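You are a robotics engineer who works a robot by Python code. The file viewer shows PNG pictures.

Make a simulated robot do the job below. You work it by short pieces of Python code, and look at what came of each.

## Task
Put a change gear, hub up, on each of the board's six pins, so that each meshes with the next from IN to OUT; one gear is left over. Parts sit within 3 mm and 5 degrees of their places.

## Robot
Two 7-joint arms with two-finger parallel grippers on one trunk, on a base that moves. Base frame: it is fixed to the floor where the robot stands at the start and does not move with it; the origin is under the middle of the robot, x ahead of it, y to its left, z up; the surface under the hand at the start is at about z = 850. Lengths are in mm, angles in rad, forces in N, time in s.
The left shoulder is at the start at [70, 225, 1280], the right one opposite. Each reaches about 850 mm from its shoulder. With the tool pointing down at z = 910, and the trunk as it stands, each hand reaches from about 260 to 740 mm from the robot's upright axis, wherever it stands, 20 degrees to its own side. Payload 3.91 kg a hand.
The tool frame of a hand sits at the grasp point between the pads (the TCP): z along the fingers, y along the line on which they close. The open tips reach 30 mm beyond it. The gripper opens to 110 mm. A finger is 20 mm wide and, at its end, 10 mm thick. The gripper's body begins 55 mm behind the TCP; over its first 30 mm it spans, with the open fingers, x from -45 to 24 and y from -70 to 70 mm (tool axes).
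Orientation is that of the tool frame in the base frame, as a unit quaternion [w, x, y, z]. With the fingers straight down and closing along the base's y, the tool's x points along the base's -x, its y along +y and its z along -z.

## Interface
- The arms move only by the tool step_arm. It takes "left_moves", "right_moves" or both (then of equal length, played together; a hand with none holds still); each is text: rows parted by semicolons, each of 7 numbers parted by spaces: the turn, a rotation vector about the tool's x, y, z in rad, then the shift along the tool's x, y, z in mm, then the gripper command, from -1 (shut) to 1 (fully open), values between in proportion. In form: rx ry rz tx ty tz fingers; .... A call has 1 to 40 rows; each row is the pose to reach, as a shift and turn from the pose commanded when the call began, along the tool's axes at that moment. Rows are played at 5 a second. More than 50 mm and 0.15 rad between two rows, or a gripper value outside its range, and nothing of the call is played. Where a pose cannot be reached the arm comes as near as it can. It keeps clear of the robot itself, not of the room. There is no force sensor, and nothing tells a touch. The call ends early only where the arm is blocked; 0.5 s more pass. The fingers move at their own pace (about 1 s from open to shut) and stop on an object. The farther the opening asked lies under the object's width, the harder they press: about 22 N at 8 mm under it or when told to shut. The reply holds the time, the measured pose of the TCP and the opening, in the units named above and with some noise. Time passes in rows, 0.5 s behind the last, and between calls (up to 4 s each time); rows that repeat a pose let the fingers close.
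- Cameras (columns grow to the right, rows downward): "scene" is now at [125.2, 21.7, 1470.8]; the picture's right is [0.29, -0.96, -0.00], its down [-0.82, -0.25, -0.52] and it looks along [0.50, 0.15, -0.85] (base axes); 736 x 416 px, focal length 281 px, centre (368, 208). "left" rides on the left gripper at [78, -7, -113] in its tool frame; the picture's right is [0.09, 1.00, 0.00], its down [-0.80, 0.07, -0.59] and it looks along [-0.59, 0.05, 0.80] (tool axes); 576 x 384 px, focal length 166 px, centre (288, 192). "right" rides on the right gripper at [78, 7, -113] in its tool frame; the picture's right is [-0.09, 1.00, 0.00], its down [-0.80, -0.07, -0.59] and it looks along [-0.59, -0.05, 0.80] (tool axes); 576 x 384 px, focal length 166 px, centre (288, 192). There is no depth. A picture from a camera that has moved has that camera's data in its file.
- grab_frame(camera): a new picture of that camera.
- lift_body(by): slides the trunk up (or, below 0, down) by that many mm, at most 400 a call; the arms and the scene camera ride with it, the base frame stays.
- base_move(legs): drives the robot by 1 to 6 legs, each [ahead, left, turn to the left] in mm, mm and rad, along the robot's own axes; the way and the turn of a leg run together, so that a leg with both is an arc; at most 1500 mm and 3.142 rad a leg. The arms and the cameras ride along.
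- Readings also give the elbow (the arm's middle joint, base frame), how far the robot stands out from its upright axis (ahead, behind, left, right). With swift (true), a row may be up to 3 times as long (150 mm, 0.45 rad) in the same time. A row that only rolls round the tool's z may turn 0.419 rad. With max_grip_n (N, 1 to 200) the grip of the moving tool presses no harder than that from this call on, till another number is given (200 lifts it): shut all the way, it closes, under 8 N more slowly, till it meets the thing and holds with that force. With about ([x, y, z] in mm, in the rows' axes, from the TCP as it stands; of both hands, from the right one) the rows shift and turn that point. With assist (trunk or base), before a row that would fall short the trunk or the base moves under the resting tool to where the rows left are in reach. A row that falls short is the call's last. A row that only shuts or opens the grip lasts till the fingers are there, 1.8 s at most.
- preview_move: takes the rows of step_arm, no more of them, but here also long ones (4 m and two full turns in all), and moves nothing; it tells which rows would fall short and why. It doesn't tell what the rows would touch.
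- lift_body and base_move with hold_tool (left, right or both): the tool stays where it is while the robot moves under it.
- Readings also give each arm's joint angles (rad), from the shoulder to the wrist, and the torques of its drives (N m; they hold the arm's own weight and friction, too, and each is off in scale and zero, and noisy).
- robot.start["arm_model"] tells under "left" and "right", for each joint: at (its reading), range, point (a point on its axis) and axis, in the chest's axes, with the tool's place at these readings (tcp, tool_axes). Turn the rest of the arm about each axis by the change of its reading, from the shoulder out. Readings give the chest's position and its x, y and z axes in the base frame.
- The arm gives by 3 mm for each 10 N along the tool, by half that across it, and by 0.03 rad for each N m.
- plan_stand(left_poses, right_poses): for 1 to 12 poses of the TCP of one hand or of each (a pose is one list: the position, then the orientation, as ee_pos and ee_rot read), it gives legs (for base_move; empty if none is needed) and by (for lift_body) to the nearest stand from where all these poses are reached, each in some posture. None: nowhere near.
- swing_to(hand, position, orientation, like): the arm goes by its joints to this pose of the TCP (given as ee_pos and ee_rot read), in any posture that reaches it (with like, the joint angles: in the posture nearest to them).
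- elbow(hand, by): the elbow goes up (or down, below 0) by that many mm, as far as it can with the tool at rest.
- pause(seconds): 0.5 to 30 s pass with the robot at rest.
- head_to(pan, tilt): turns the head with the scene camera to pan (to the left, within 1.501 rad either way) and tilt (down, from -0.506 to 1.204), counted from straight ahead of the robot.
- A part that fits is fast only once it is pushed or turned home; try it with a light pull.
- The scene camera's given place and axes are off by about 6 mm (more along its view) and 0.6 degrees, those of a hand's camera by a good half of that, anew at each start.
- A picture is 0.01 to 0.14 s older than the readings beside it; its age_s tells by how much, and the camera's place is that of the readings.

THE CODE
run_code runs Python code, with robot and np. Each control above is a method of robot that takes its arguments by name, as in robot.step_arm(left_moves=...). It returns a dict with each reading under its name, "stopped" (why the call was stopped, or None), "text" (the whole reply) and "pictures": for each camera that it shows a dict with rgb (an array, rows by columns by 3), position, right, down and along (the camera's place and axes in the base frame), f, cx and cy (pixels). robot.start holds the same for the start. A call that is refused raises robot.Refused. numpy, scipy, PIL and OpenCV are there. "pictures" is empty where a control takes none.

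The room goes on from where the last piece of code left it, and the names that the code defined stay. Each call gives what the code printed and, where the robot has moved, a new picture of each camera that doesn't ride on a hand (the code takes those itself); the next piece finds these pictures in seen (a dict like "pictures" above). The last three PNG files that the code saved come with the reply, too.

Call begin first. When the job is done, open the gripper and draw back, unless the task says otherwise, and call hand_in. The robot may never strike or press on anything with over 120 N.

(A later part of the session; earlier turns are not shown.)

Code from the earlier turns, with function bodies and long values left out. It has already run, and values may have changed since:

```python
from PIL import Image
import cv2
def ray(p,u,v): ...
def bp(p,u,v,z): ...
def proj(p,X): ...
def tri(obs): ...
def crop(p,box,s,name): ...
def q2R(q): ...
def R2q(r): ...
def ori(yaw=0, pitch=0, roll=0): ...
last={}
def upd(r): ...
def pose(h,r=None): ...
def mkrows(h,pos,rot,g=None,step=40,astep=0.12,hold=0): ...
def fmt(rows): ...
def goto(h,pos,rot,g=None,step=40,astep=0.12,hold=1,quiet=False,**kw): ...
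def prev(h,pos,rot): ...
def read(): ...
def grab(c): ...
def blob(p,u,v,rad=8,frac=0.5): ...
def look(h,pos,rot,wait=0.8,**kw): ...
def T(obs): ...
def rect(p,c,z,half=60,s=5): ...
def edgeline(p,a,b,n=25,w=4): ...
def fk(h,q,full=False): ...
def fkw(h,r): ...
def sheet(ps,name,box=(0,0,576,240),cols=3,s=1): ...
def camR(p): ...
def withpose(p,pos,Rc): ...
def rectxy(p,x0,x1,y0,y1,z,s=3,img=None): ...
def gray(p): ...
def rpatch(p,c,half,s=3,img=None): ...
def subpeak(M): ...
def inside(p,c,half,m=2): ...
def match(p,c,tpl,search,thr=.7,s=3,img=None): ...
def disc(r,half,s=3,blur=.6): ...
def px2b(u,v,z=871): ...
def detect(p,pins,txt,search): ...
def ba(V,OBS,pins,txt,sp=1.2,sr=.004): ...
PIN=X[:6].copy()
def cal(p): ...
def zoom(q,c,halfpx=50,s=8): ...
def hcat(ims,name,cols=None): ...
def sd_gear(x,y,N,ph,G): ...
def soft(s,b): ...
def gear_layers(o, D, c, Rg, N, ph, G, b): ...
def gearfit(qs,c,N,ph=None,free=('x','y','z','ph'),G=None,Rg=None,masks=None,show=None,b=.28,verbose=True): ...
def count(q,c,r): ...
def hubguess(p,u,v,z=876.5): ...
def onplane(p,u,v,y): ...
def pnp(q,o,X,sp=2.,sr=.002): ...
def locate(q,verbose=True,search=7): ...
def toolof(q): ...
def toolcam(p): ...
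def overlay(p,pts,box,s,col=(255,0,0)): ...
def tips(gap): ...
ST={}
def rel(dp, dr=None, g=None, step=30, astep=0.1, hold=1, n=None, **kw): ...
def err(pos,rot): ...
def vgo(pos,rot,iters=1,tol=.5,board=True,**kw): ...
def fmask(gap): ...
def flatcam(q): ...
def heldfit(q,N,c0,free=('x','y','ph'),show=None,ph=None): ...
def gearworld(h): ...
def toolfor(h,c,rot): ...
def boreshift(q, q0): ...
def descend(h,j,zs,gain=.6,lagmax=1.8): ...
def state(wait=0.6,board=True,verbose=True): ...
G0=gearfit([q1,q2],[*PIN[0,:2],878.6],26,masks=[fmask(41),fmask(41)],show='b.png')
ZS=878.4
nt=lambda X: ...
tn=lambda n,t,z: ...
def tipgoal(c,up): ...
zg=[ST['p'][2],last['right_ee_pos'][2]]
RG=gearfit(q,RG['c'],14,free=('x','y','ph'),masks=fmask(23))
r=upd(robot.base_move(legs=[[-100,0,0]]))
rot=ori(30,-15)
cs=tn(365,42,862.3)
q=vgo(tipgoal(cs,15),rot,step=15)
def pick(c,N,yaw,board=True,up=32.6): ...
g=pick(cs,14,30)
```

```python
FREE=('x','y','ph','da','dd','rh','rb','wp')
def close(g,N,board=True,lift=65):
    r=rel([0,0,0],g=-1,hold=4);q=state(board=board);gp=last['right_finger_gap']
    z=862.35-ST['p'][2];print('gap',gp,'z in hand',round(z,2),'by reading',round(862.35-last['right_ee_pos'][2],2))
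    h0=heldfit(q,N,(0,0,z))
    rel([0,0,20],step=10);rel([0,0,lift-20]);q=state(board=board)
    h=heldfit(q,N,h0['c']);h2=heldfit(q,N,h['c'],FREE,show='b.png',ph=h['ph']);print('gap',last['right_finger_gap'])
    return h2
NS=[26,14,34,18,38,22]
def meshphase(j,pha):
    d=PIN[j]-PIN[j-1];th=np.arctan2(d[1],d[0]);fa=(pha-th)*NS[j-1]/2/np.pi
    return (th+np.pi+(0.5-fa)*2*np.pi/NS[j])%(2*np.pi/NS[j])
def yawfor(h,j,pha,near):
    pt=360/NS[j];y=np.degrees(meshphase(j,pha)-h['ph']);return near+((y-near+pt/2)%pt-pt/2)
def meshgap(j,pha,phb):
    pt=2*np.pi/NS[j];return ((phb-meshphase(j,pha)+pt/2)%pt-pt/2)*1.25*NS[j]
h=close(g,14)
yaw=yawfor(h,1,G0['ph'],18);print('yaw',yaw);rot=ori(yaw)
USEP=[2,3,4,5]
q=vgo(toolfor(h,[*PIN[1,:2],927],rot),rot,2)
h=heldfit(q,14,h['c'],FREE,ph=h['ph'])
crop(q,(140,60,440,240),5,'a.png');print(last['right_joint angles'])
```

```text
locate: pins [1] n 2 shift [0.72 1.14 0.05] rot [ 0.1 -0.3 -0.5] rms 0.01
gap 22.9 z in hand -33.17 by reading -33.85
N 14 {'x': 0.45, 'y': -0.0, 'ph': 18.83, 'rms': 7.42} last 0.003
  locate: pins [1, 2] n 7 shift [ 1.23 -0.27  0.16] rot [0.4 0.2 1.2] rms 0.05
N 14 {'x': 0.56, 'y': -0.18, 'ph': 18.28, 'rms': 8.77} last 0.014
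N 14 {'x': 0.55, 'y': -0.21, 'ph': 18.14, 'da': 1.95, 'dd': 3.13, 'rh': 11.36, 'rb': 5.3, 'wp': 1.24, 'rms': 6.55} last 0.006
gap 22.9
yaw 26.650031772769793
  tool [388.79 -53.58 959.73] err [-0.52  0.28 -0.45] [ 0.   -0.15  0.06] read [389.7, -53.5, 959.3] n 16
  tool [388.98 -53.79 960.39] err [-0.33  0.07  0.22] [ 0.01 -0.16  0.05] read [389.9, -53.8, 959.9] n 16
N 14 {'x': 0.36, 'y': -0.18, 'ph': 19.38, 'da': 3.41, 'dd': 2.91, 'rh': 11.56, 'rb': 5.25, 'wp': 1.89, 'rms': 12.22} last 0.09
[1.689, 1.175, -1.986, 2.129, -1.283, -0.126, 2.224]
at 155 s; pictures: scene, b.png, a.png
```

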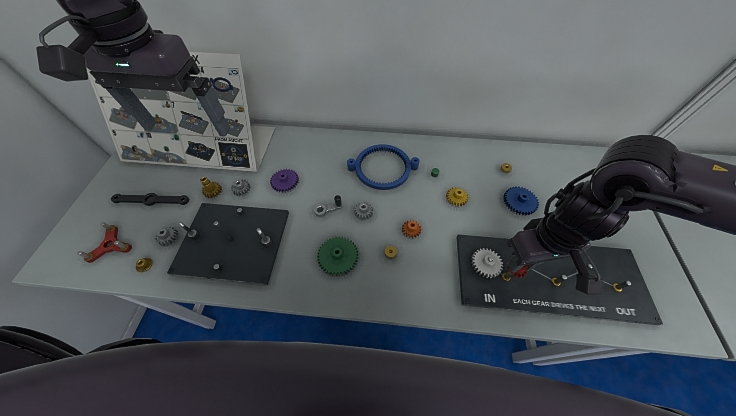

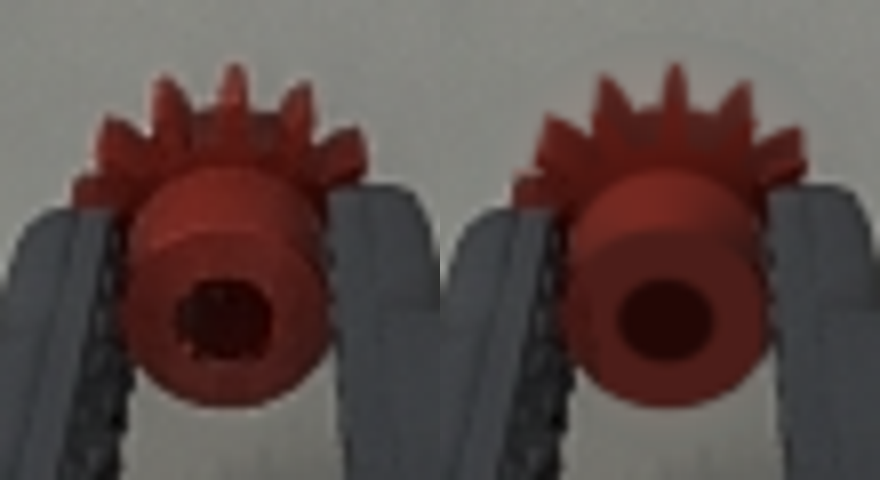

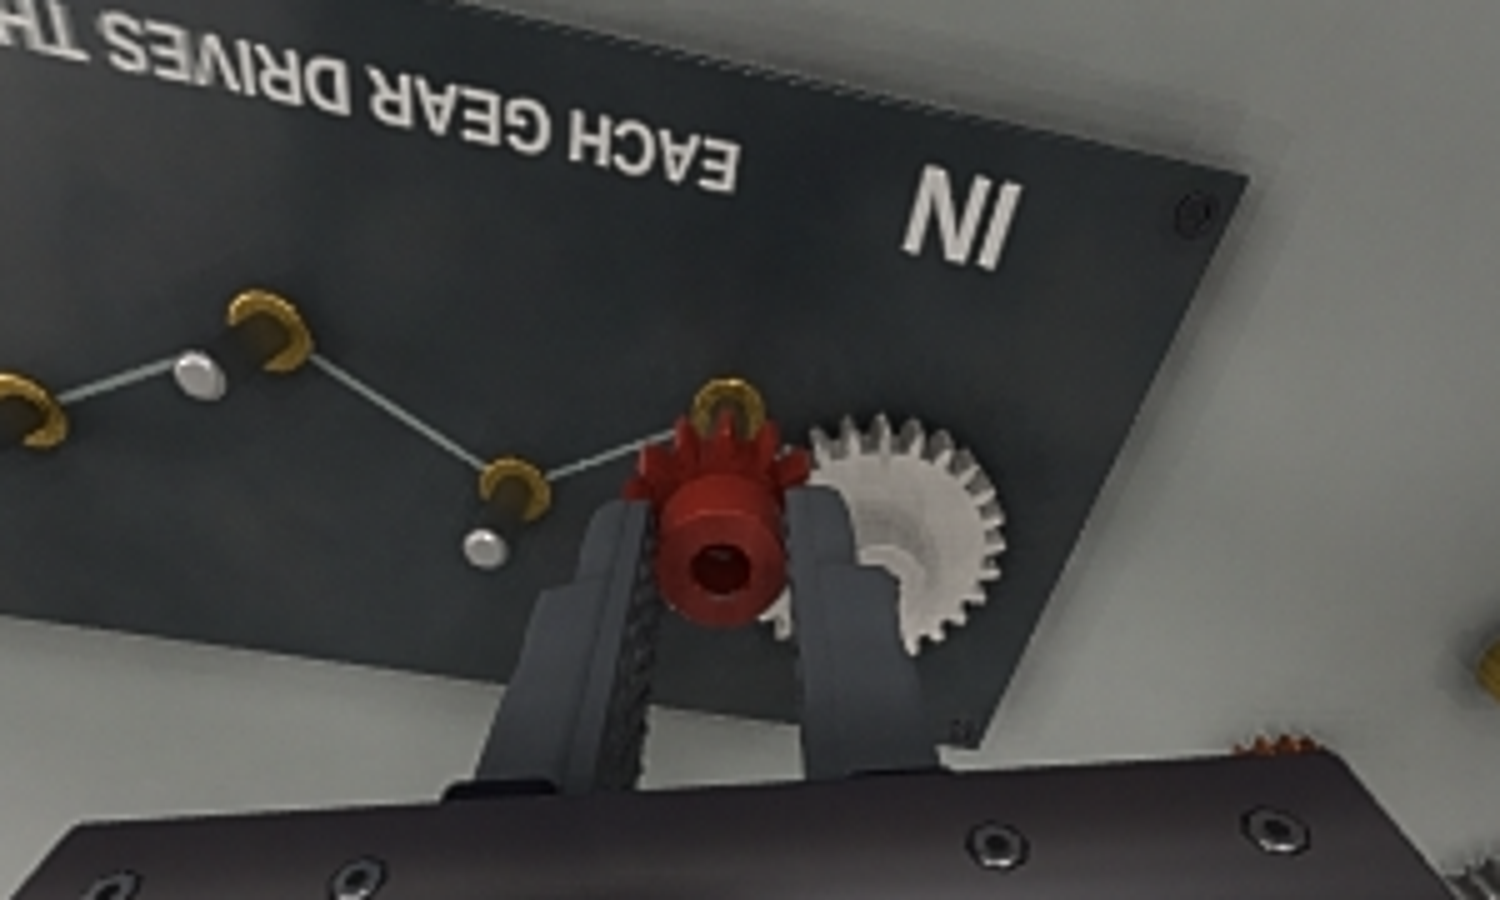

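```python
h['c']=np.array([.55,-.21,-33.2]);h['ph']=np.radians(18.2)
def boreshift(q,q0):
    a=cv2.resize(q0['rgb'][151:167,274:294].astype(np.float32).mean(2),None,fx=4,fy=4,interpolation=cv2.INTER_CUBIC)
    b=cv2.resize(q['rgb'][145:173,270:298].astype(np.float32).mean(2),None,fx=4,fy=4,interpolation=cv2.INTER_CUBIC)
    k=subpeak(cv2.matchTemplate(b,a,cv2.TM_CCOEFF_NORMED));return None if k is None else np.round([k[1]/4,k[0]/4,k[2]],2)
q=vgo(toolfor(h,[*PIN[1,:2],913],rot),rot,3,tol=.3)
ok=descend(h,1,[910,907,904,900,896,893])
print('mesh error mm',meshgap(1,G0['ph'],gearworld(h)[1]))
crop(ST['q'],(200,100,380,208),8,'a.png')
```

```text
tool [389.18 -54.19 946.26] err [-0.13 -0.34  0.06] [-0.02 -0.13  0.05] read [388.6, -54.5, 946.1] n 15
  tool [389.16 -54.14 946.37] err [-0.15 -0.29  0.17] [-0.01 -0.13  0.07] read [388.7, -54.4, 946.1] n 15
want 910.0 got 910.17 off [-0.16  0.51] tilt [-0.01 -0.08] ph 19.20 slip [0.02 0.02 0.99] n 14 tq [7.46, -0.94, 6.86, 1.7]
want 907.0 got 906.50 off [0.07 0.13] tilt [-0.03 -0.19] ph 19.18 slip [ 0.08 -0.    0.99] n 14 tq [7.68, -0.6, 7.08, 2.03]
want 904.0 got 904.06 off [0.08 0.04] tilt [-0.  -0.1] ph 19.21 slip [0.06 0.02 0.99] n 14 tq [7.32, -0.49, 7.59, 2.21]
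want 900.0 got 900.16 off [0.14 0.06] tilt [ 0.02 -0.06] ph 18.69 slip [0.03 0.01 0.99] n 14 tq [7.62, -0.91, 7.25, 2.1]
want 896.0 got 895.14 off [0.19 0.11] tilt [ 0.   -0.05] ph 18.71 slip [0.01 0.01 0.99] n 14 tq [7.06, -0.21, 7.23, 1.94]
want 893.0 got 893.24 off [-0.02 -0.  ] tilt [ 0.03 -0.07] ph 18.71 slip [0.03 0.03 0.98] n 14 tq [7.62, -0.69, 6.56, 2.09]
mesh error mm -0.11139490453451473
at 165 s; pictures: scene, a.png
```

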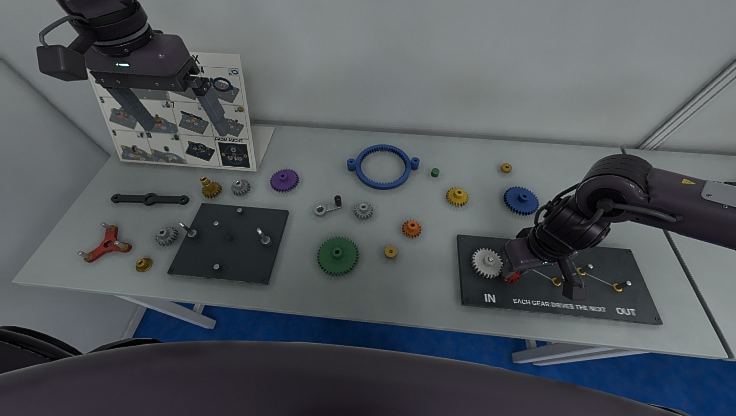

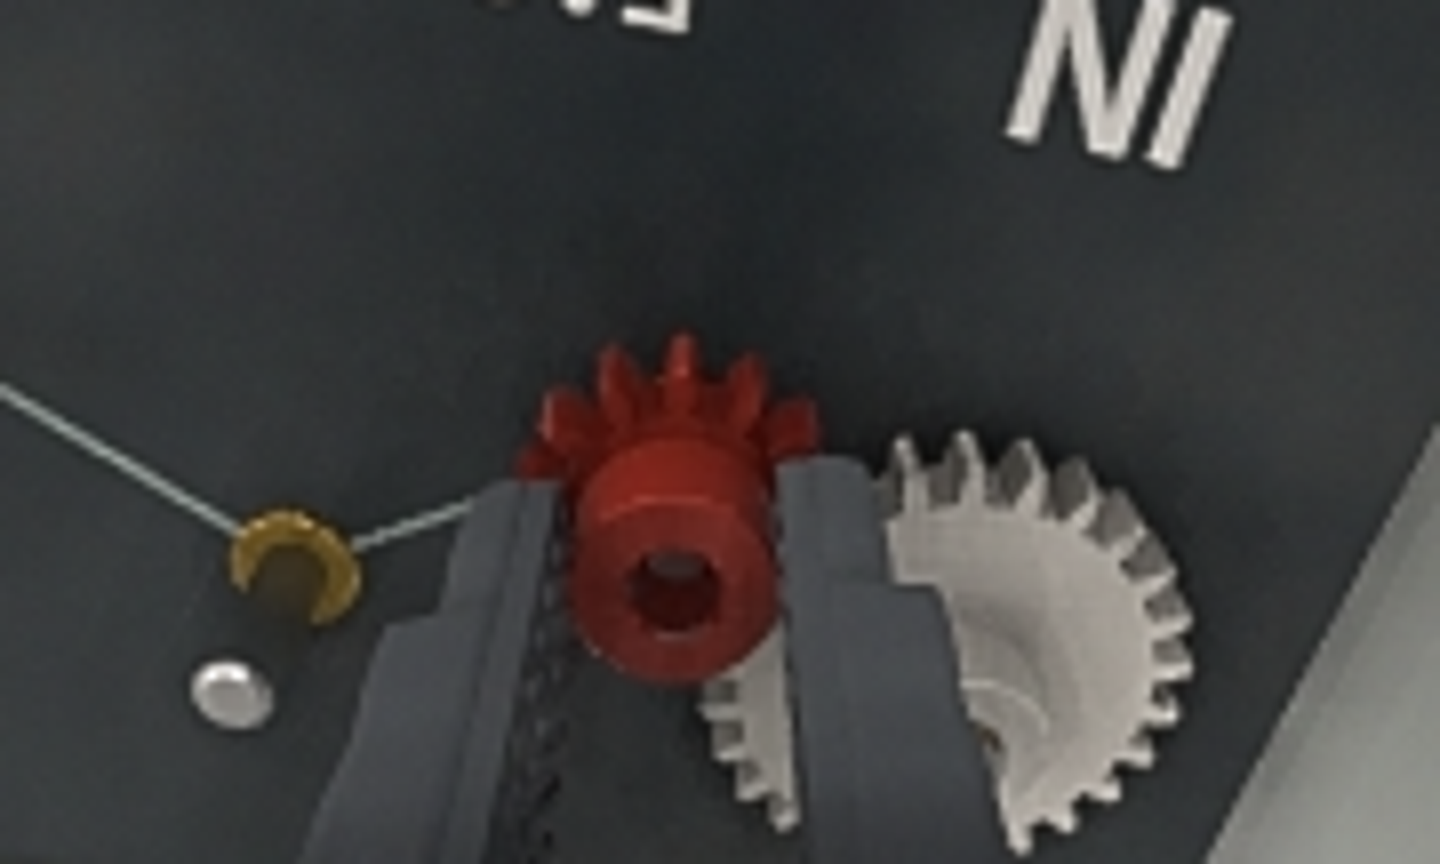

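```python
ok=descend(h,1,[890.5,888,885,882,879.5,877.5],gain=.4,lagmax=1.4)
crop(ST['q'],(200,100,380,208),8,'a.png')
```

```text
want 890.5 got 890.82 off [0.02 0.03] tilt [ 0.01 -0.02] ph 18.70 slip [ 0.02 -0.02  0.99] n 14 tq [7.46, -0.73, 7.13, 1.69]
want 888.0 got 887.79 off [0.01 0.  ] tilt [ 0.02 -0.05] ph 18.71 slip [0.03 0.   0.99] n 14 tq [8.07, 0.16, 7.12, 2.17]
want 885.0 got 885.65 off [-0.04  0.46] tilt [ 0.   -0.02] ph 18.70 slip [0.01 0.04 0.99] n 14 tq [7.46, -0.68, 6.82, 2.24]
want 882.0 got 881.92 off [0.23 0.09] tilt [0.02 0.01] ph 18.70 slip [0.04 0.05 0.98] n 14 tq [8.02, 0.09, 7.29, 2.07]
want 879.5 got 879.10 off [-0.14  0.1 ] tilt [ 0.01 -0.07] ph 18.71 slip [0.1  0.03 0.97] n 14 tq [7.13, 0.75, 5.63, 2.65]
want 877.5 got 878.41 off [-0.13  0.12] tilt [-0. -0.] ph 18.69 slip [0.11 0.03 0.96] n 14 tq [6.58, -0.36, 5.87, 2.22]
at 173 s; pictures: scene, a.png
```

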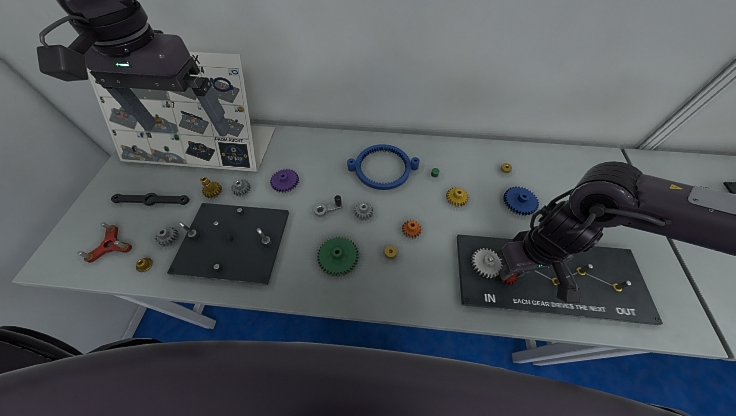

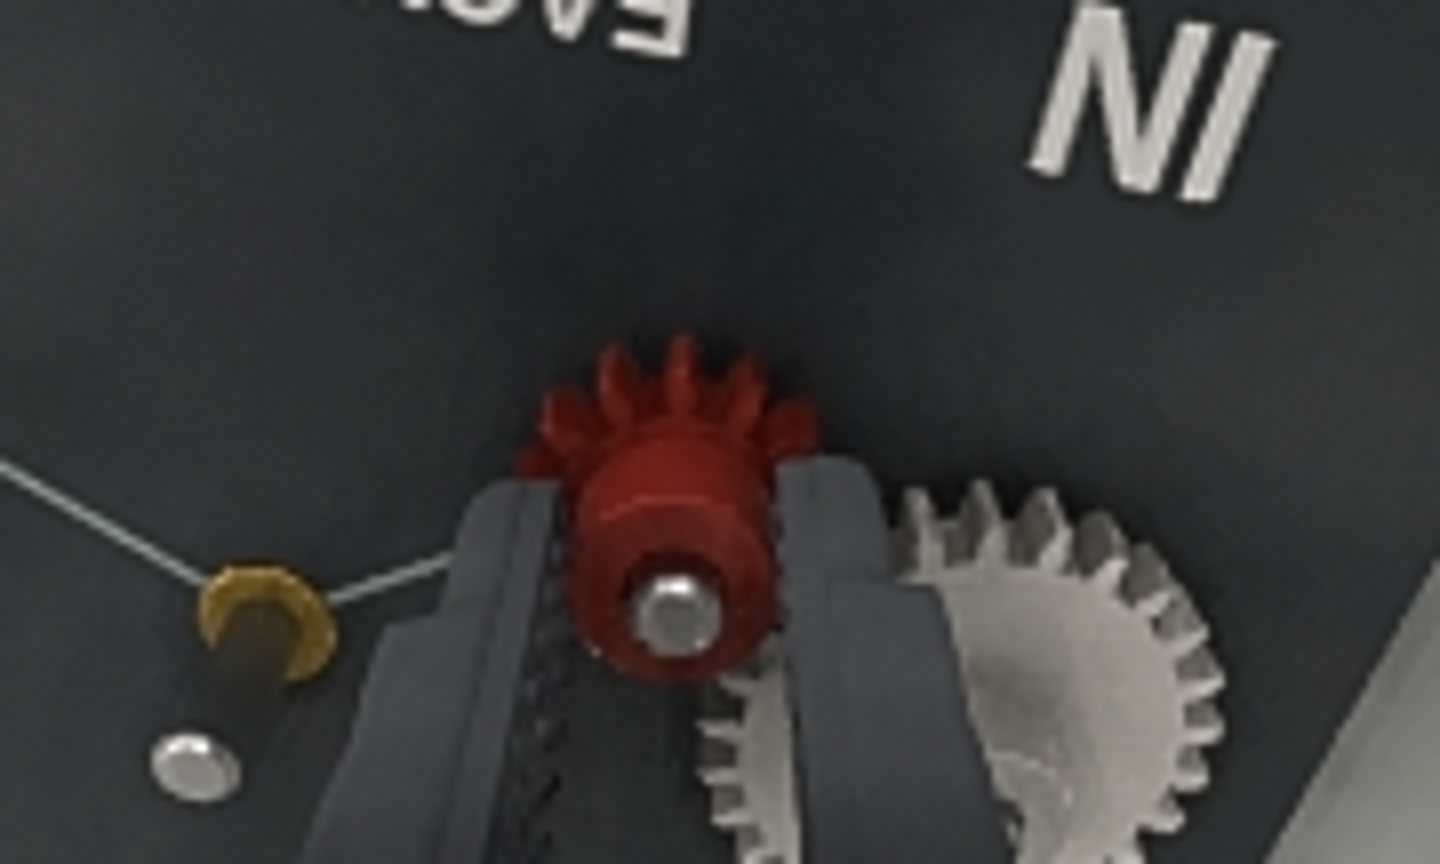

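```python
def release(h,j):
    rel([0,0,1.3],n=1);rel([0,0,0],g=-0.35,hold=4);state(verbose=False);print('released at',gearworld(h)[0].round(2),last['right_finger_gap'])
    rel([0,0,45],step=15);q1=state()
    rel(tn(45,0,0),g=-0.25);q2=state()
    return q1,q2
def nomask(q,j,others):
    m=fmask(last['right_finger_gap'])
    for k in others:
        a=np.linspace(0,6.28,40);ro=1.25*NS[k]+3
        P=np.vstack([np.c_[PIN[k,0]+ro*np.cos(a),PIN[k,1]+ro*np.sin(a),0*a+z] for z in(ZS,ZS-12)])
        cv2.fillConvexPoly(m,cv2.convexHull(np.round(proj(q,P)-.5).astype(np.int32)),0)
    return m
def seated(qs,j,others,show=None,free=('x','y','z','ph','da','rh','wp')):
    return gearfit(qs,[*PIN[j,:2],ZS],NS[j],masks=[nomask(q,j,others) for q in qs],free=free,show=show)
q1,q2=release(h,1)
G={}
G[0]=seated([q1,q2],0,[1]);G[1]=seated([q1,q2],1,[0],'b.png');G[1]=seated([q2],1,[0],free=('ph','da','rh','wp'))
print('mesh',meshgap(1,G[0]['ph'],G[1]['ph']))
Image.fromarray(rectxy(q2,350,460,-130,50,ZS,8)).save('a.png')
```

```text
released at [389.79 -53.78 878.98] 35.8
  locate: pins [2, 3, 4, 5] n 16 shift [-0.62 -0.    1.08] rot [ 1.3  2.5 -0.2] rms 0.03
  locate: pins [2, 3, 4] n 7 shift [0.39 0.29 0.06] rot [-0.2 -1.  -1.4] rms 0.03
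N 26 {'x': 407.65, 'y': -6.68, 'z': 878.15, 'ph': 6.76, 'da': 2.21, 'rh': 12.09, 'wp': 1.45, 'rms': 12.5} last 0.008
N 14 {'x': 389.7, 'y': -53.78, 'z': 879.11, 'ph': 18.97, 'da': 2.05, 'rh': 11.68, 'wp': 1.34, 'rms': 14.42} last 0.011
N 14 {'ph': 18.73, 'da': 2.12, 'rh': 11.56, 'wp': 1.31, 'rms': 13.46} last 0.004
mesh -0.13097535089215184
at 179 s; pictures: scene, b.png, a.png
```

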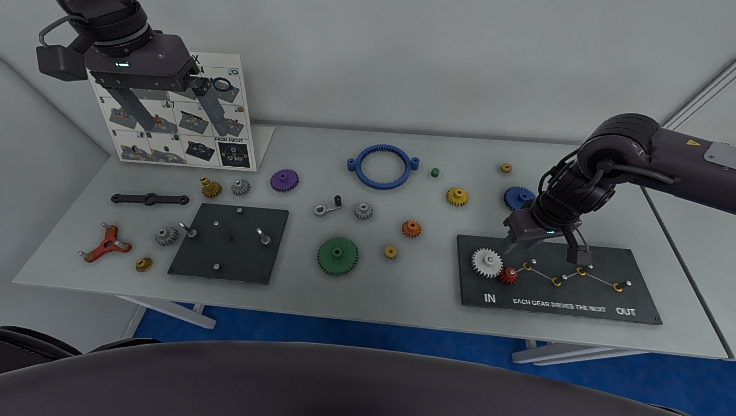

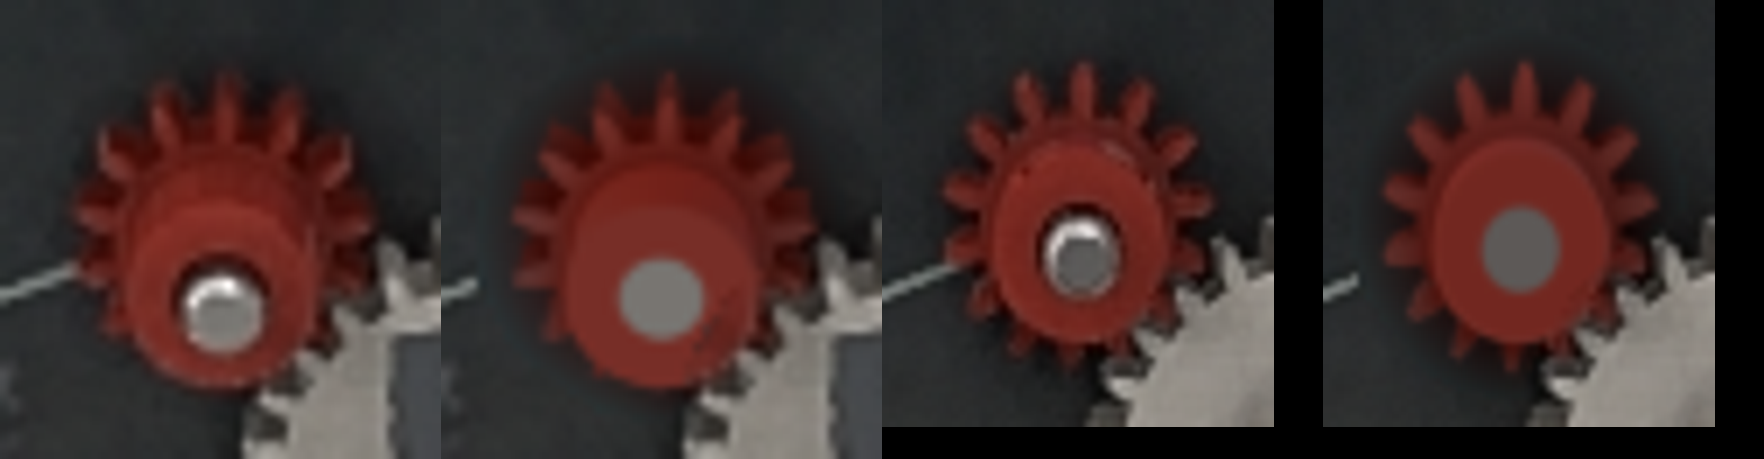

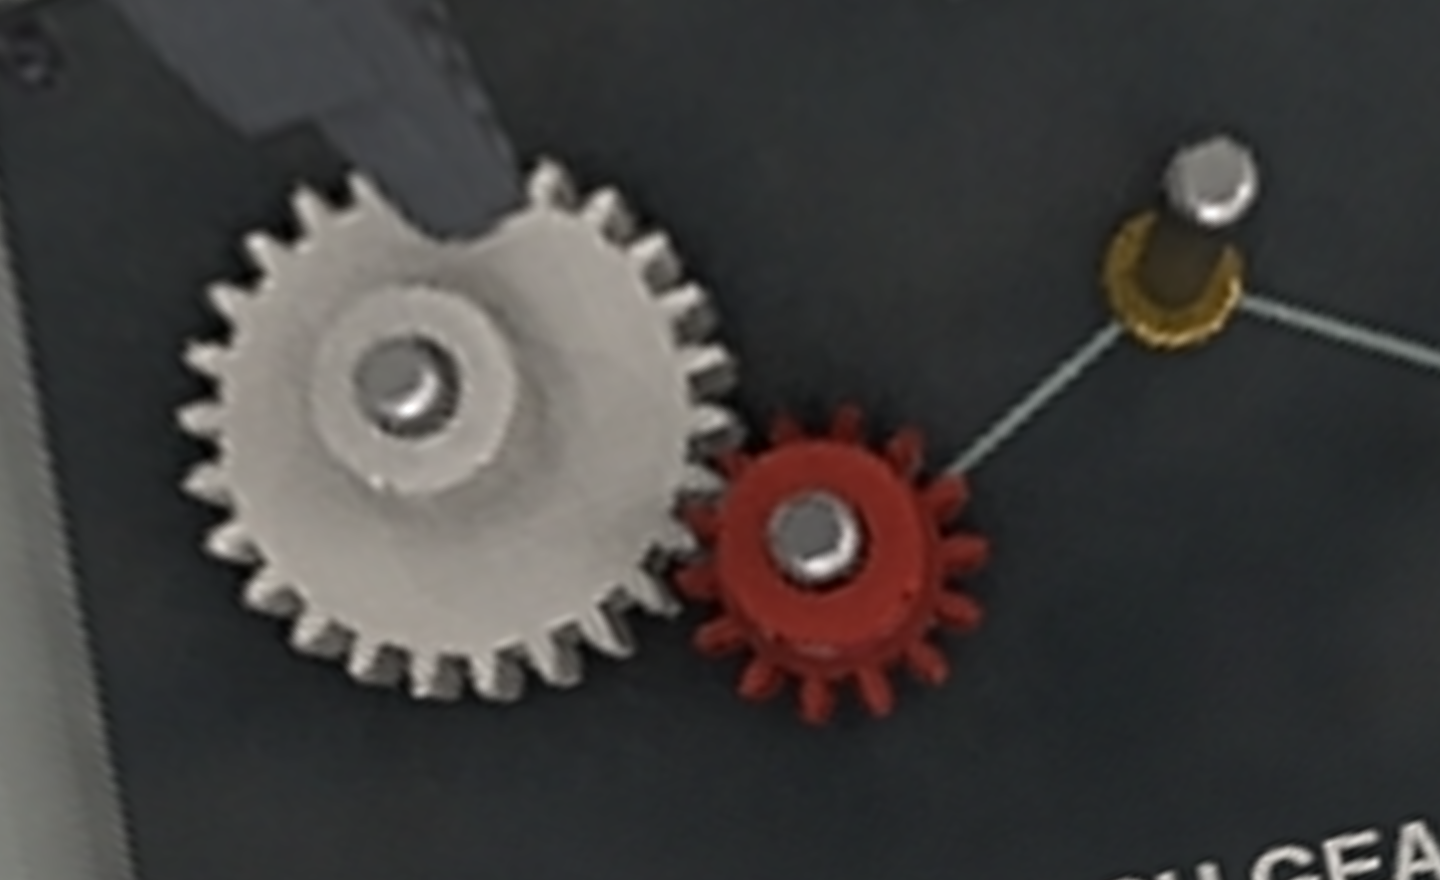

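```python
cB=np.array([624.1,-84.,862.35])
print(prev('right',cB+[0,0,100],ori(18)),prev('right',cB+[0,0,32],ori(18)))
vgo(cB+[0,0,100],ori(18),board=False)
g=pick(cB,34,18,board=False)
crop(ST['q'],(140,60,440,240),5,'a.png')
```

```text
every row is in reach every row is in reach
  tool [624.79 -86.03 963.17] err [ 0.69 -2.03  0.82] [0.03 0.18 0.49] read [624.1, -84.1, 962.8] n None
  tool [624.56 -82.57 922.19] err [ 0.46  1.43 -0.76] [ 0.13 -0.11 -0.13] read [624.7, -82.5, 921.4] n None
N 34 {'x': 624.23, 'y': -85.74, 'ph': 0.09, 'rms': 6.15} last 0.003
N 34 {'x': 624.84, 'y': -85.68, 'z': 860.52, 'ph': 0.1, 'rms': 5.88} last 0.009
  tool [624.73 -85.67 899.81] err [ 0.5   0.07 -1.14] [ 0.14 -0.05 -0.08] read [624.6, -84.2, 899.6] n None
N 34 {'x': 624.18, 'y': -85.79, 'ph': 0.18, 'rms': 7.17} last 0.005
N 34 {'x': 624.89, 'y': -85.7, 'z': 860.45, 'ph': 0.16, 'rms': 6.74} last 0.002
  tool [623.8  -85.24 895.4 ] err [-0.38  0.55  0.45] [ 0.09 -0.13 -0.13] read [624.0, -84.6, 895.8] n None
N 34 {'x': 624.16, 'y': -85.47, 'ph': 0.11, 'rms': 7.75} last 0.004
N 34 {'x': 624.68, 'y': -85.4, 'z': 860.98, 'ph': 0.09, 'rms': 7.48} last 0.003
in tool [-0.18 -0.35 33.05] by size [-0.7  -0.45 34.42] [1.48, 0.607, -1.986, 0.888, -1.147, 0.227, 1.798]
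at 186 s; pictures: scene, b.png, a.png
```

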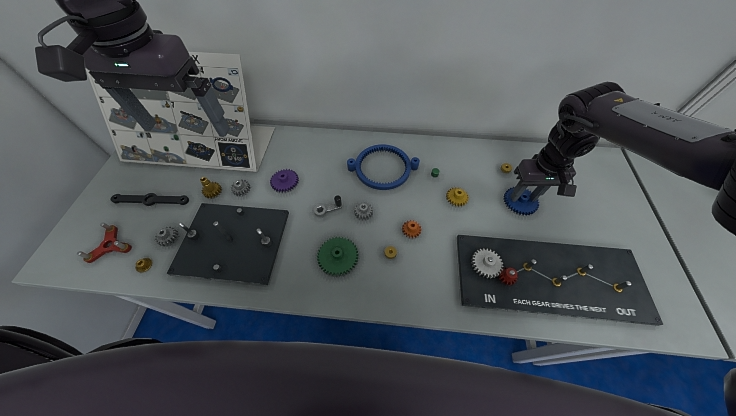

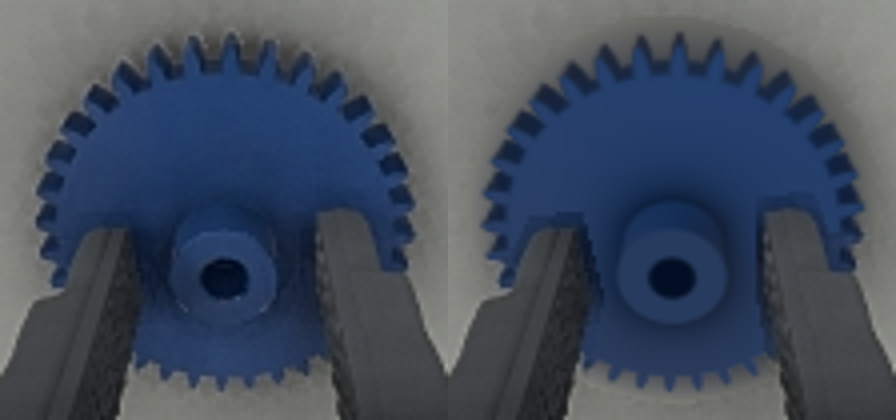

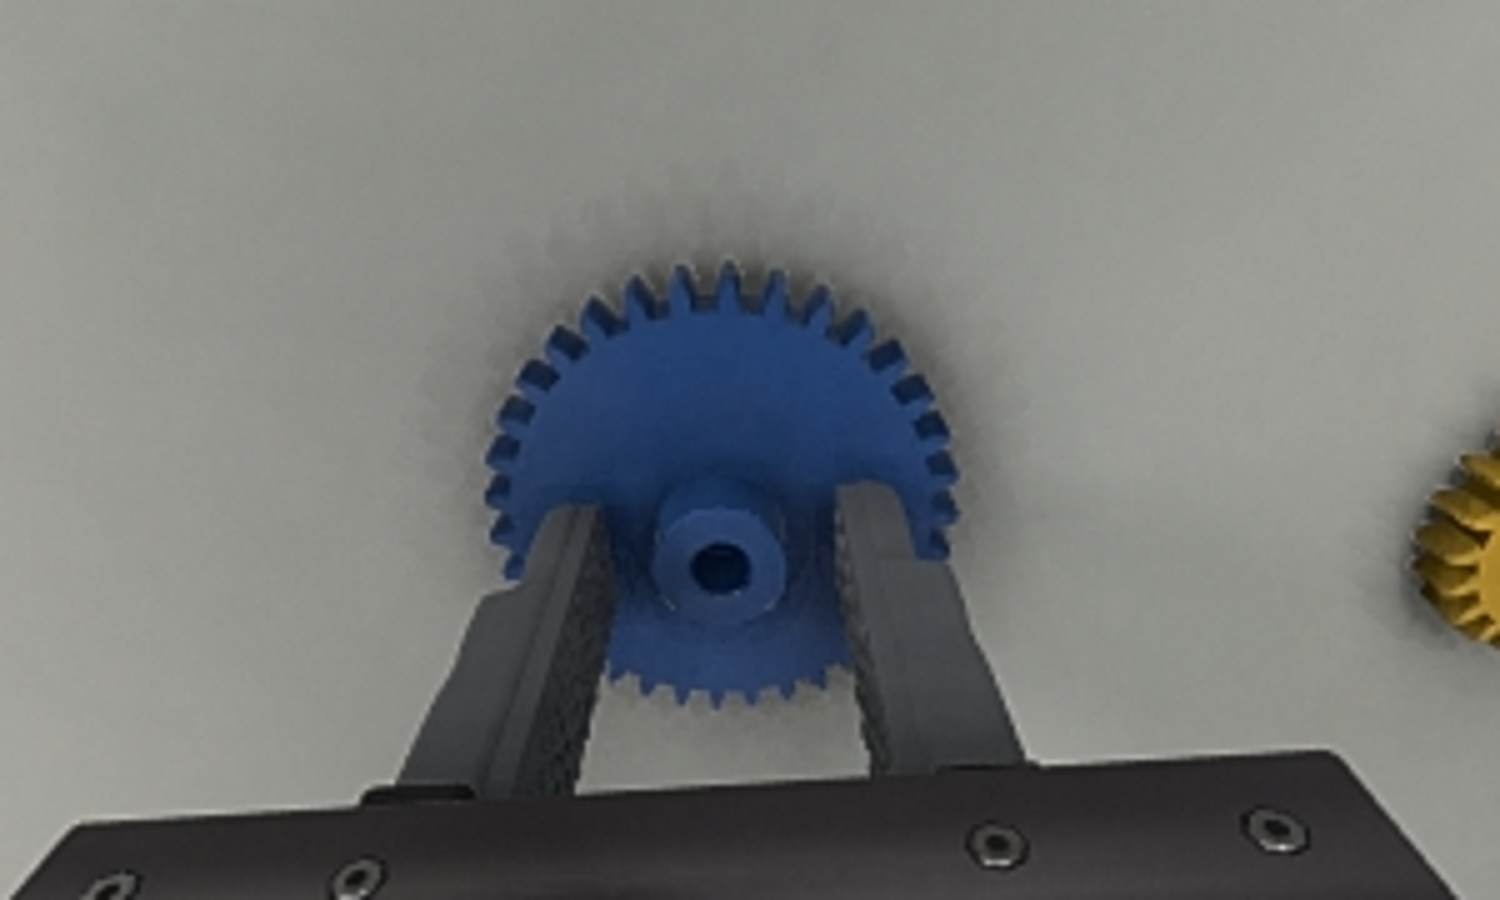

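```python
h=close(g,34,board=False,lift=70)
yaw=yawfor(h,2,G[1]['ph'],15);print('yaw',yaw);rot=ori(yaw)
USEP=[3,4,5]
vgo(toolfor(h,[*PIN[2,:2],932],rot),rot,board=False);state()
q=vgo(toolfor(h,[*PIN[2,:2],922],rot),rot,2)
heldfit(q,34,h['c'],FREE,ph=h['ph'])
crop(q,(140,60,440,240),5,'a.png');print(last['right_joint angles'])
```

```text
gap 23.2 z in hand -33.55 by reading -33.55
N 34 {'x': 0.75, 'y': -0.07, 'ph': 3.34, 'rms': 6.65} last 0.005
N 34 {'x': 0.77, 'y': -0.07, 'ph': 3.32, 'rms': 8.15} last 0.003
N 34 {'x': 0.51, 'y': -0.05, 'ph': 3.3, 'da': 1.94, 'dd': 3.11, 'rh': 12.91, 'rb': 5.28, 'wp': 1.18, 'rms': 7.36} last 0.065
gap 23.2
yaw 10.566294039971513
  tool [429.31 -99.78 967.22] err [ 0.16 -1.05  1.67] [-0.02  0.35 -0.1 ] read [428.1, -99.2, 966.6] n None
  locate: pins [3, 4, 5] n 16 shift [-0.21  0.78 -0.38] rot [ 1.3 -0.3 -0.3] rms 0.04
  tool [429.27 -98.68 955.39] err [ 0.12  0.05 -0.16] [ 0.17 -0.   -0.12] read [428.0, -99.3, 956.7] n 16
N 34 {'x': 0.67, 'y': -0.12, 'ph': 3.37, 'da': 2.41, 'dd': 2.77, 'rh': 14.0, 'rb': 5.22, 'wp': 1.53, 'rms': 5.89} last 0.052
[1.555, 1.246, -1.826, 1.958, -1.316, -0.108, 2.279]
at 195 s; pictures: scene, b.png, a.png
```

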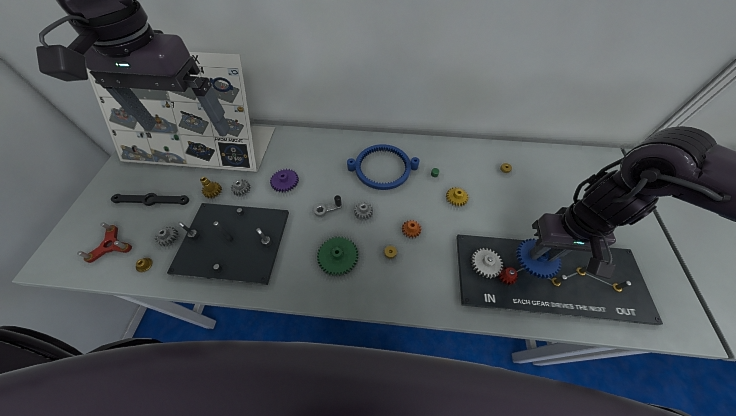

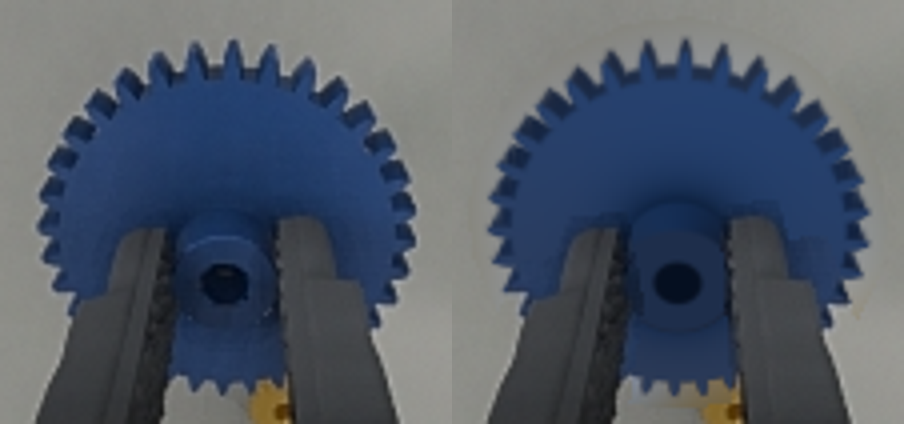

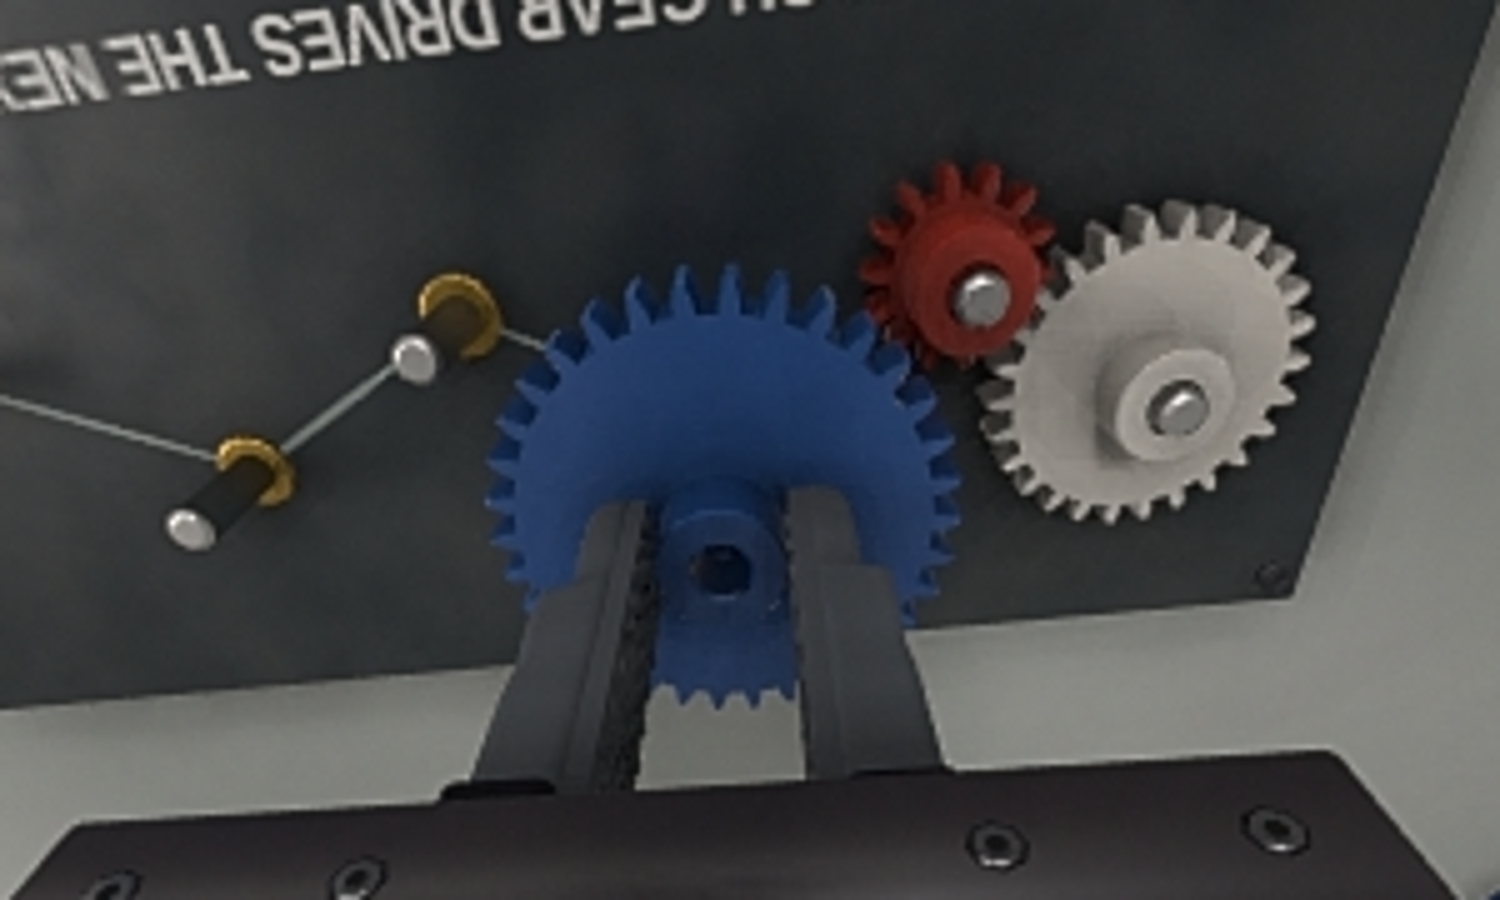

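```python
def insert(h,j,rot):
    vgo(toolfor(h,[*PIN[j,:2],913],rot),rot,3,tol=.35)
    if not descend(h,j,[910,907,904,900,896,893]): return False
    e=meshgap(j,G[j-1]['ph'],gearworld(h)[1]);print('mesh error mm',e)
    if abs(e)>.3:
        rel([0,0,0],[0,0,-e/(1.25*NS[j])]);state(verbose=False);e=meshgap(j,G[j-1]['ph'],gearworld(h)[1]);print('mesh error mm',e)
    if abs(e)>.5: return False
    if not descend(h,j,[890.5,888,885,882,879.5],gain=.4,lagmax=1.4): return False
    descend(h,j,[877.3],gain=.4,lagmax=5)
    return True
h['c'][0]=.65
ok=insert(h,2,rot);print(ok)
crop(ST['q'],(170,80,410,224),6,'a.png')
```

```text
tool [429.26 -99.01 947.51] err [ 0.25 -0.26  0.96] [ 0.19 -0.05 -0.11] read [428.7, -99.4, 948.1] n 16
  tool [428.71 -98.04 945.83] err [-0.3   0.71 -0.72] [-0.3  -0.12  0.39] read [428.2, -98.2, 946.4] n 16
  tool [428.99 -98.65 946.95] err [-0.02  0.1   0.4 ] [ 0.21  0.04 -0.13] read [428.5, -98.6, 946.6] n 16
want 910.0 got 909.52 off [ 0.02 -0.42] tilt [0.19 0.05] ph 3.17 slip [-0.01  0.01  0.99] n 16 tq [7.65, 0.62, 8.51, 1.65]
want 907.0 got 906.86 off [0.19 0.02] tilt [0.21 0.03] ph 3.17 slip [0.03 0.01 0.99] n 16 tq [7.63, 0.88, 8.13, 1.62]
want 904.0 got 904.53 off [0.03 0.05] tilt [ 0.28 -0.07] ph 3.17 slip [0.06 0.   0.98] n 16 tq [7.22, 1.54, 6.87, 2.42]
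want 900.0 got 899.45 off [0.08 0.1 ] tilt [0.27 0.07] ph 3.16 slip [0.04 0.   0.98] n 16 tq [7.62, 0.41, 7.44, 1.28]
want 896.0 got 896.83 off [-0.03  0.13] tilt [ 0.3  -0.14] ph 3.16 slip [0.08 0.   0.98] n 16 tq [7.02, 1.81, 6.78, 2.07]
want 893.0 got 893.43 off [0.04 0.14] tilt [0.26 0.02] ph 3.16 slip [0.03 0.01 0.98] n 16 tq [7.66, 0.7, 7.47, 1.25]
mesh error mm -0.08415362318419053
want 890.5 got 891.10 off [0.07 0.16] tilt [0.25 0.03] ph 3.16 slip [ 0.01 -0.    0.99] n 16 tq [7.81, 0.5, 7.28, 1.47]
want 888.0 got 887.90 off [-0.02  0.26] tilt [ 0.26 -0.08] ph 3.16 slip [-0.02  0.01  0.99] n 16 tq [7.14, 1.41, 6.45, 1.62]
want 885.0 got 884.55 off [-0.05  0.31] tilt [ 0.26 -0.11] ph 3.16 slip [-0.04 -0.02  0.99] n 16 tq [7.09, 1.36, 6.63, 1.78]
want 882.0 got 882.14 off [-0.02  0.33] tilt [ 0.26 -0.1 ] ph 3.15 slip [-0.08  0.    0.98] n 16 tq [6.64, 1.71, 6.11, 2.39]
want 879.5 got 879.56 off [0.01 0.28] tilt [ 0.28 -0.09] ph 3.14 slip [-0.05 -0.02  0.97] n 15 tq [7.09, 1.69, 6.15, 2.35]
want 877.3 got 878.10 off [0.06 0.24] tilt [ 0.35 -0.06] ph 3.17 slip [-0.02 -0.05  0.98] n 15 tq [7.12, 2.12, 6.2, 1.11]
True
at 213 s; pictures: scene, a.png
```

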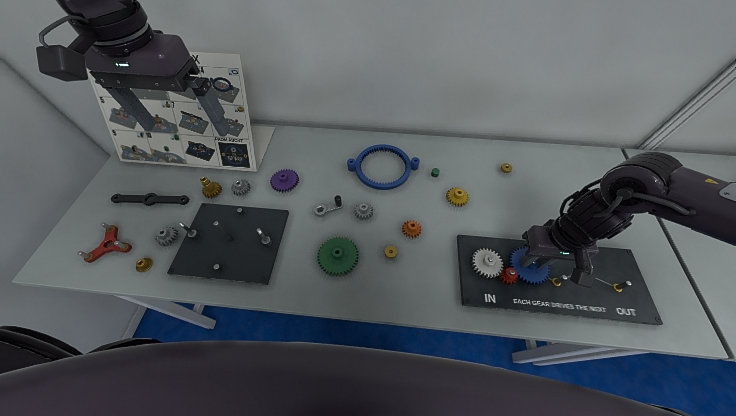

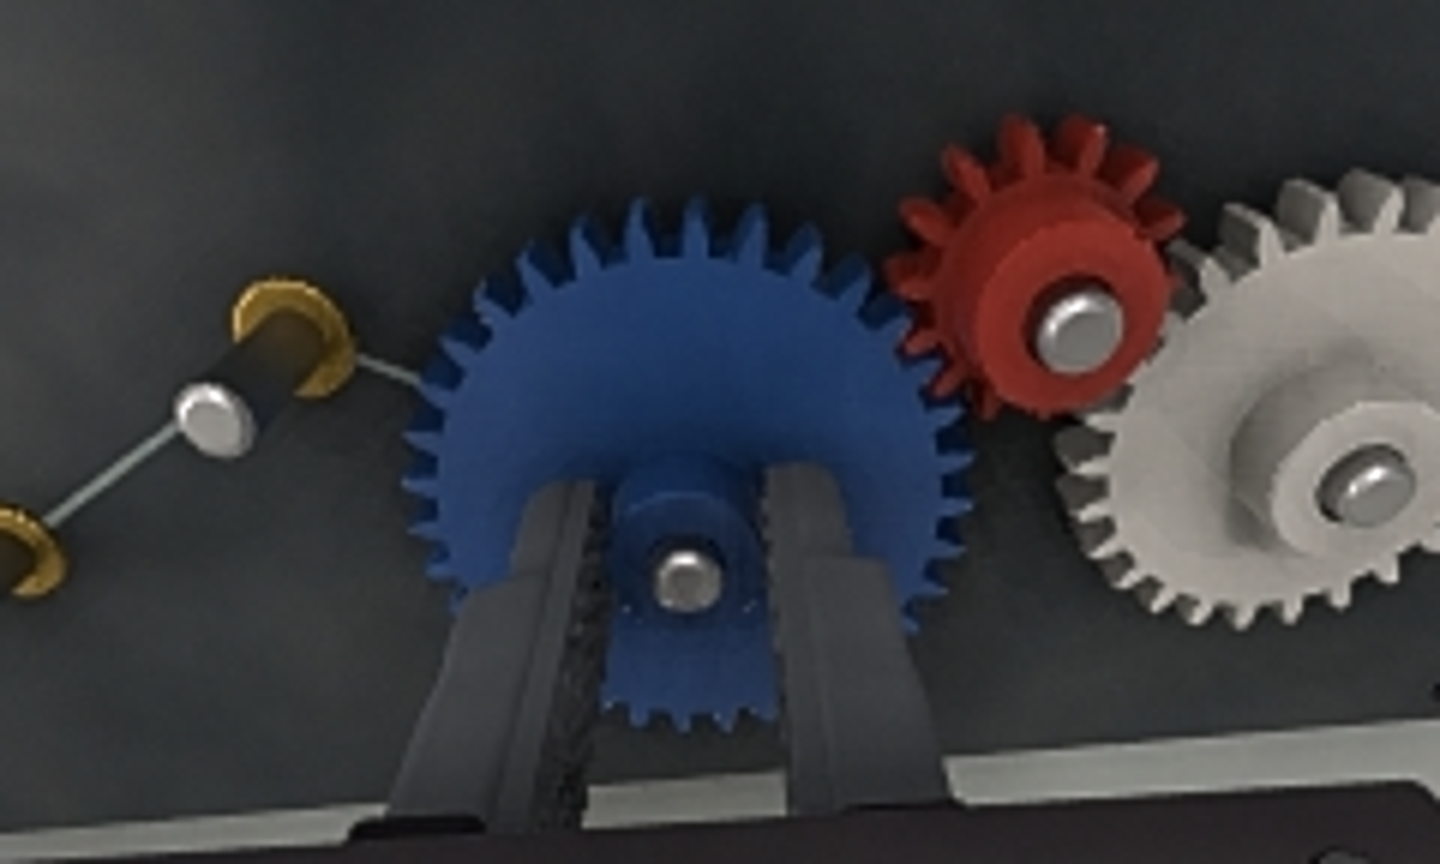

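```python
USEP=[1,2,3,4,5]
q1,q2=release(h,2)
G[2]=seated([q1,q2],2,[0,1]);G[1]=seated([q1,q2],1,[0,2]);print('mesh',meshgap(2,G[1]['ph'],G[2]['ph']))
Image.fromarray(rectxy(q2,350,490,-190,40,ZS,6)).save('c.png')
cO=np.array([451.6,177.5,862.35])
print(prev('right',cO+[0,0,100],ori(25)))
vgo(cO+[0,0,100],ori(25),board=False)
g=pick(cO,18,25,board=False)
crop(ST['q'],(140,60,440,240),5,'a.png')
```

```text
released at [429.22 -99.19 878.25] 35.3
  locate: pins [1, 2, 3, 4, 5] n 18 shift [ 0.31 -0.73  0.5 ] rot [ 1.2 -0.4 -0.6] rms 0.06
  locate: pins [1, 2, 3, 4, 5] n 6 shift [1.13 0.18 0.29] rot [1.7 4.8 0.7] rms 0.08
N 34 {'x': 429.51, 'y': -98.44, 'z': 878.32, 'ph': 3.31, 'da': 1.81, 'rh': 11.7, 'wp': 1.46, 'rms': 8.17} last 0.003
N 14 {'x': 389.78, 'y': -53.95, 'z': 879.03, 'ph': 18.79, 'da': 1.95, 'rh': 11.73, 'wp': 1.23, 'rms': 15.79} last 0.01
mesh 0.04022352035017999
every row is in reach
  tool [451.28 177.88 962.38] err [-0.32  0.38  0.03] [-0.05 -0.46 -0.07] read [451.6, 178.1, 961.6] n None
  tool [451.5  176.2  923.89] err [-0.1  -1.3   0.94] [-0.27  0.07 -0.18] read [450.9, 177.2, 923.6] n None
N 18 {'x': 451.75, 'y': 177.34, 'ph': 1.01, 'rms': 7.81} last 0.001
N 18 {'x': 452.48, 'y': 177.55, 'z': 860.56, 'ph': 0.92, 'rms': 7.78} last 0.002
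  tool [451.92 178.4  899.77] err [ 0.17  1.05 -1.18] [ 0.1  -0.09  0.41] read [451.9, 178.6, 901.3] n None
N 18 {'x': 451.18, 'y': 177.56, 'ph': 1.21, 'rms': 7.72} last 0.005
N 18 {'x': 452.57, 'y': 177.91, 'z': 859.42, 'ph': 1.07, 'rms': 7.48} last 0.004
  tool [451.38 176.38 896.14] err [ 0.2  -1.18  1.19] [-0.02 -0.04 -0.11] read [451.4, 177.7, 895.4] n None
N 18 {'x': 451.6, 'y': 176.55, 'ph': 1.19, 'rms': 8.13} last 0.01
N 18 {'x': 452.63, 'y': 176.82, 'z': 860.24, 'ph': 1.05, 'rms': 8.02} last 0.01
in tool [-0.26  0.07 33.79] by size [-1.3  -0.11 35.9 ] [1.442, 0.337, -1.847, 1.478, -1.239, -0.096, 2.471]
at 227 s; pictures: scene, c.png, b.png, a.png
```

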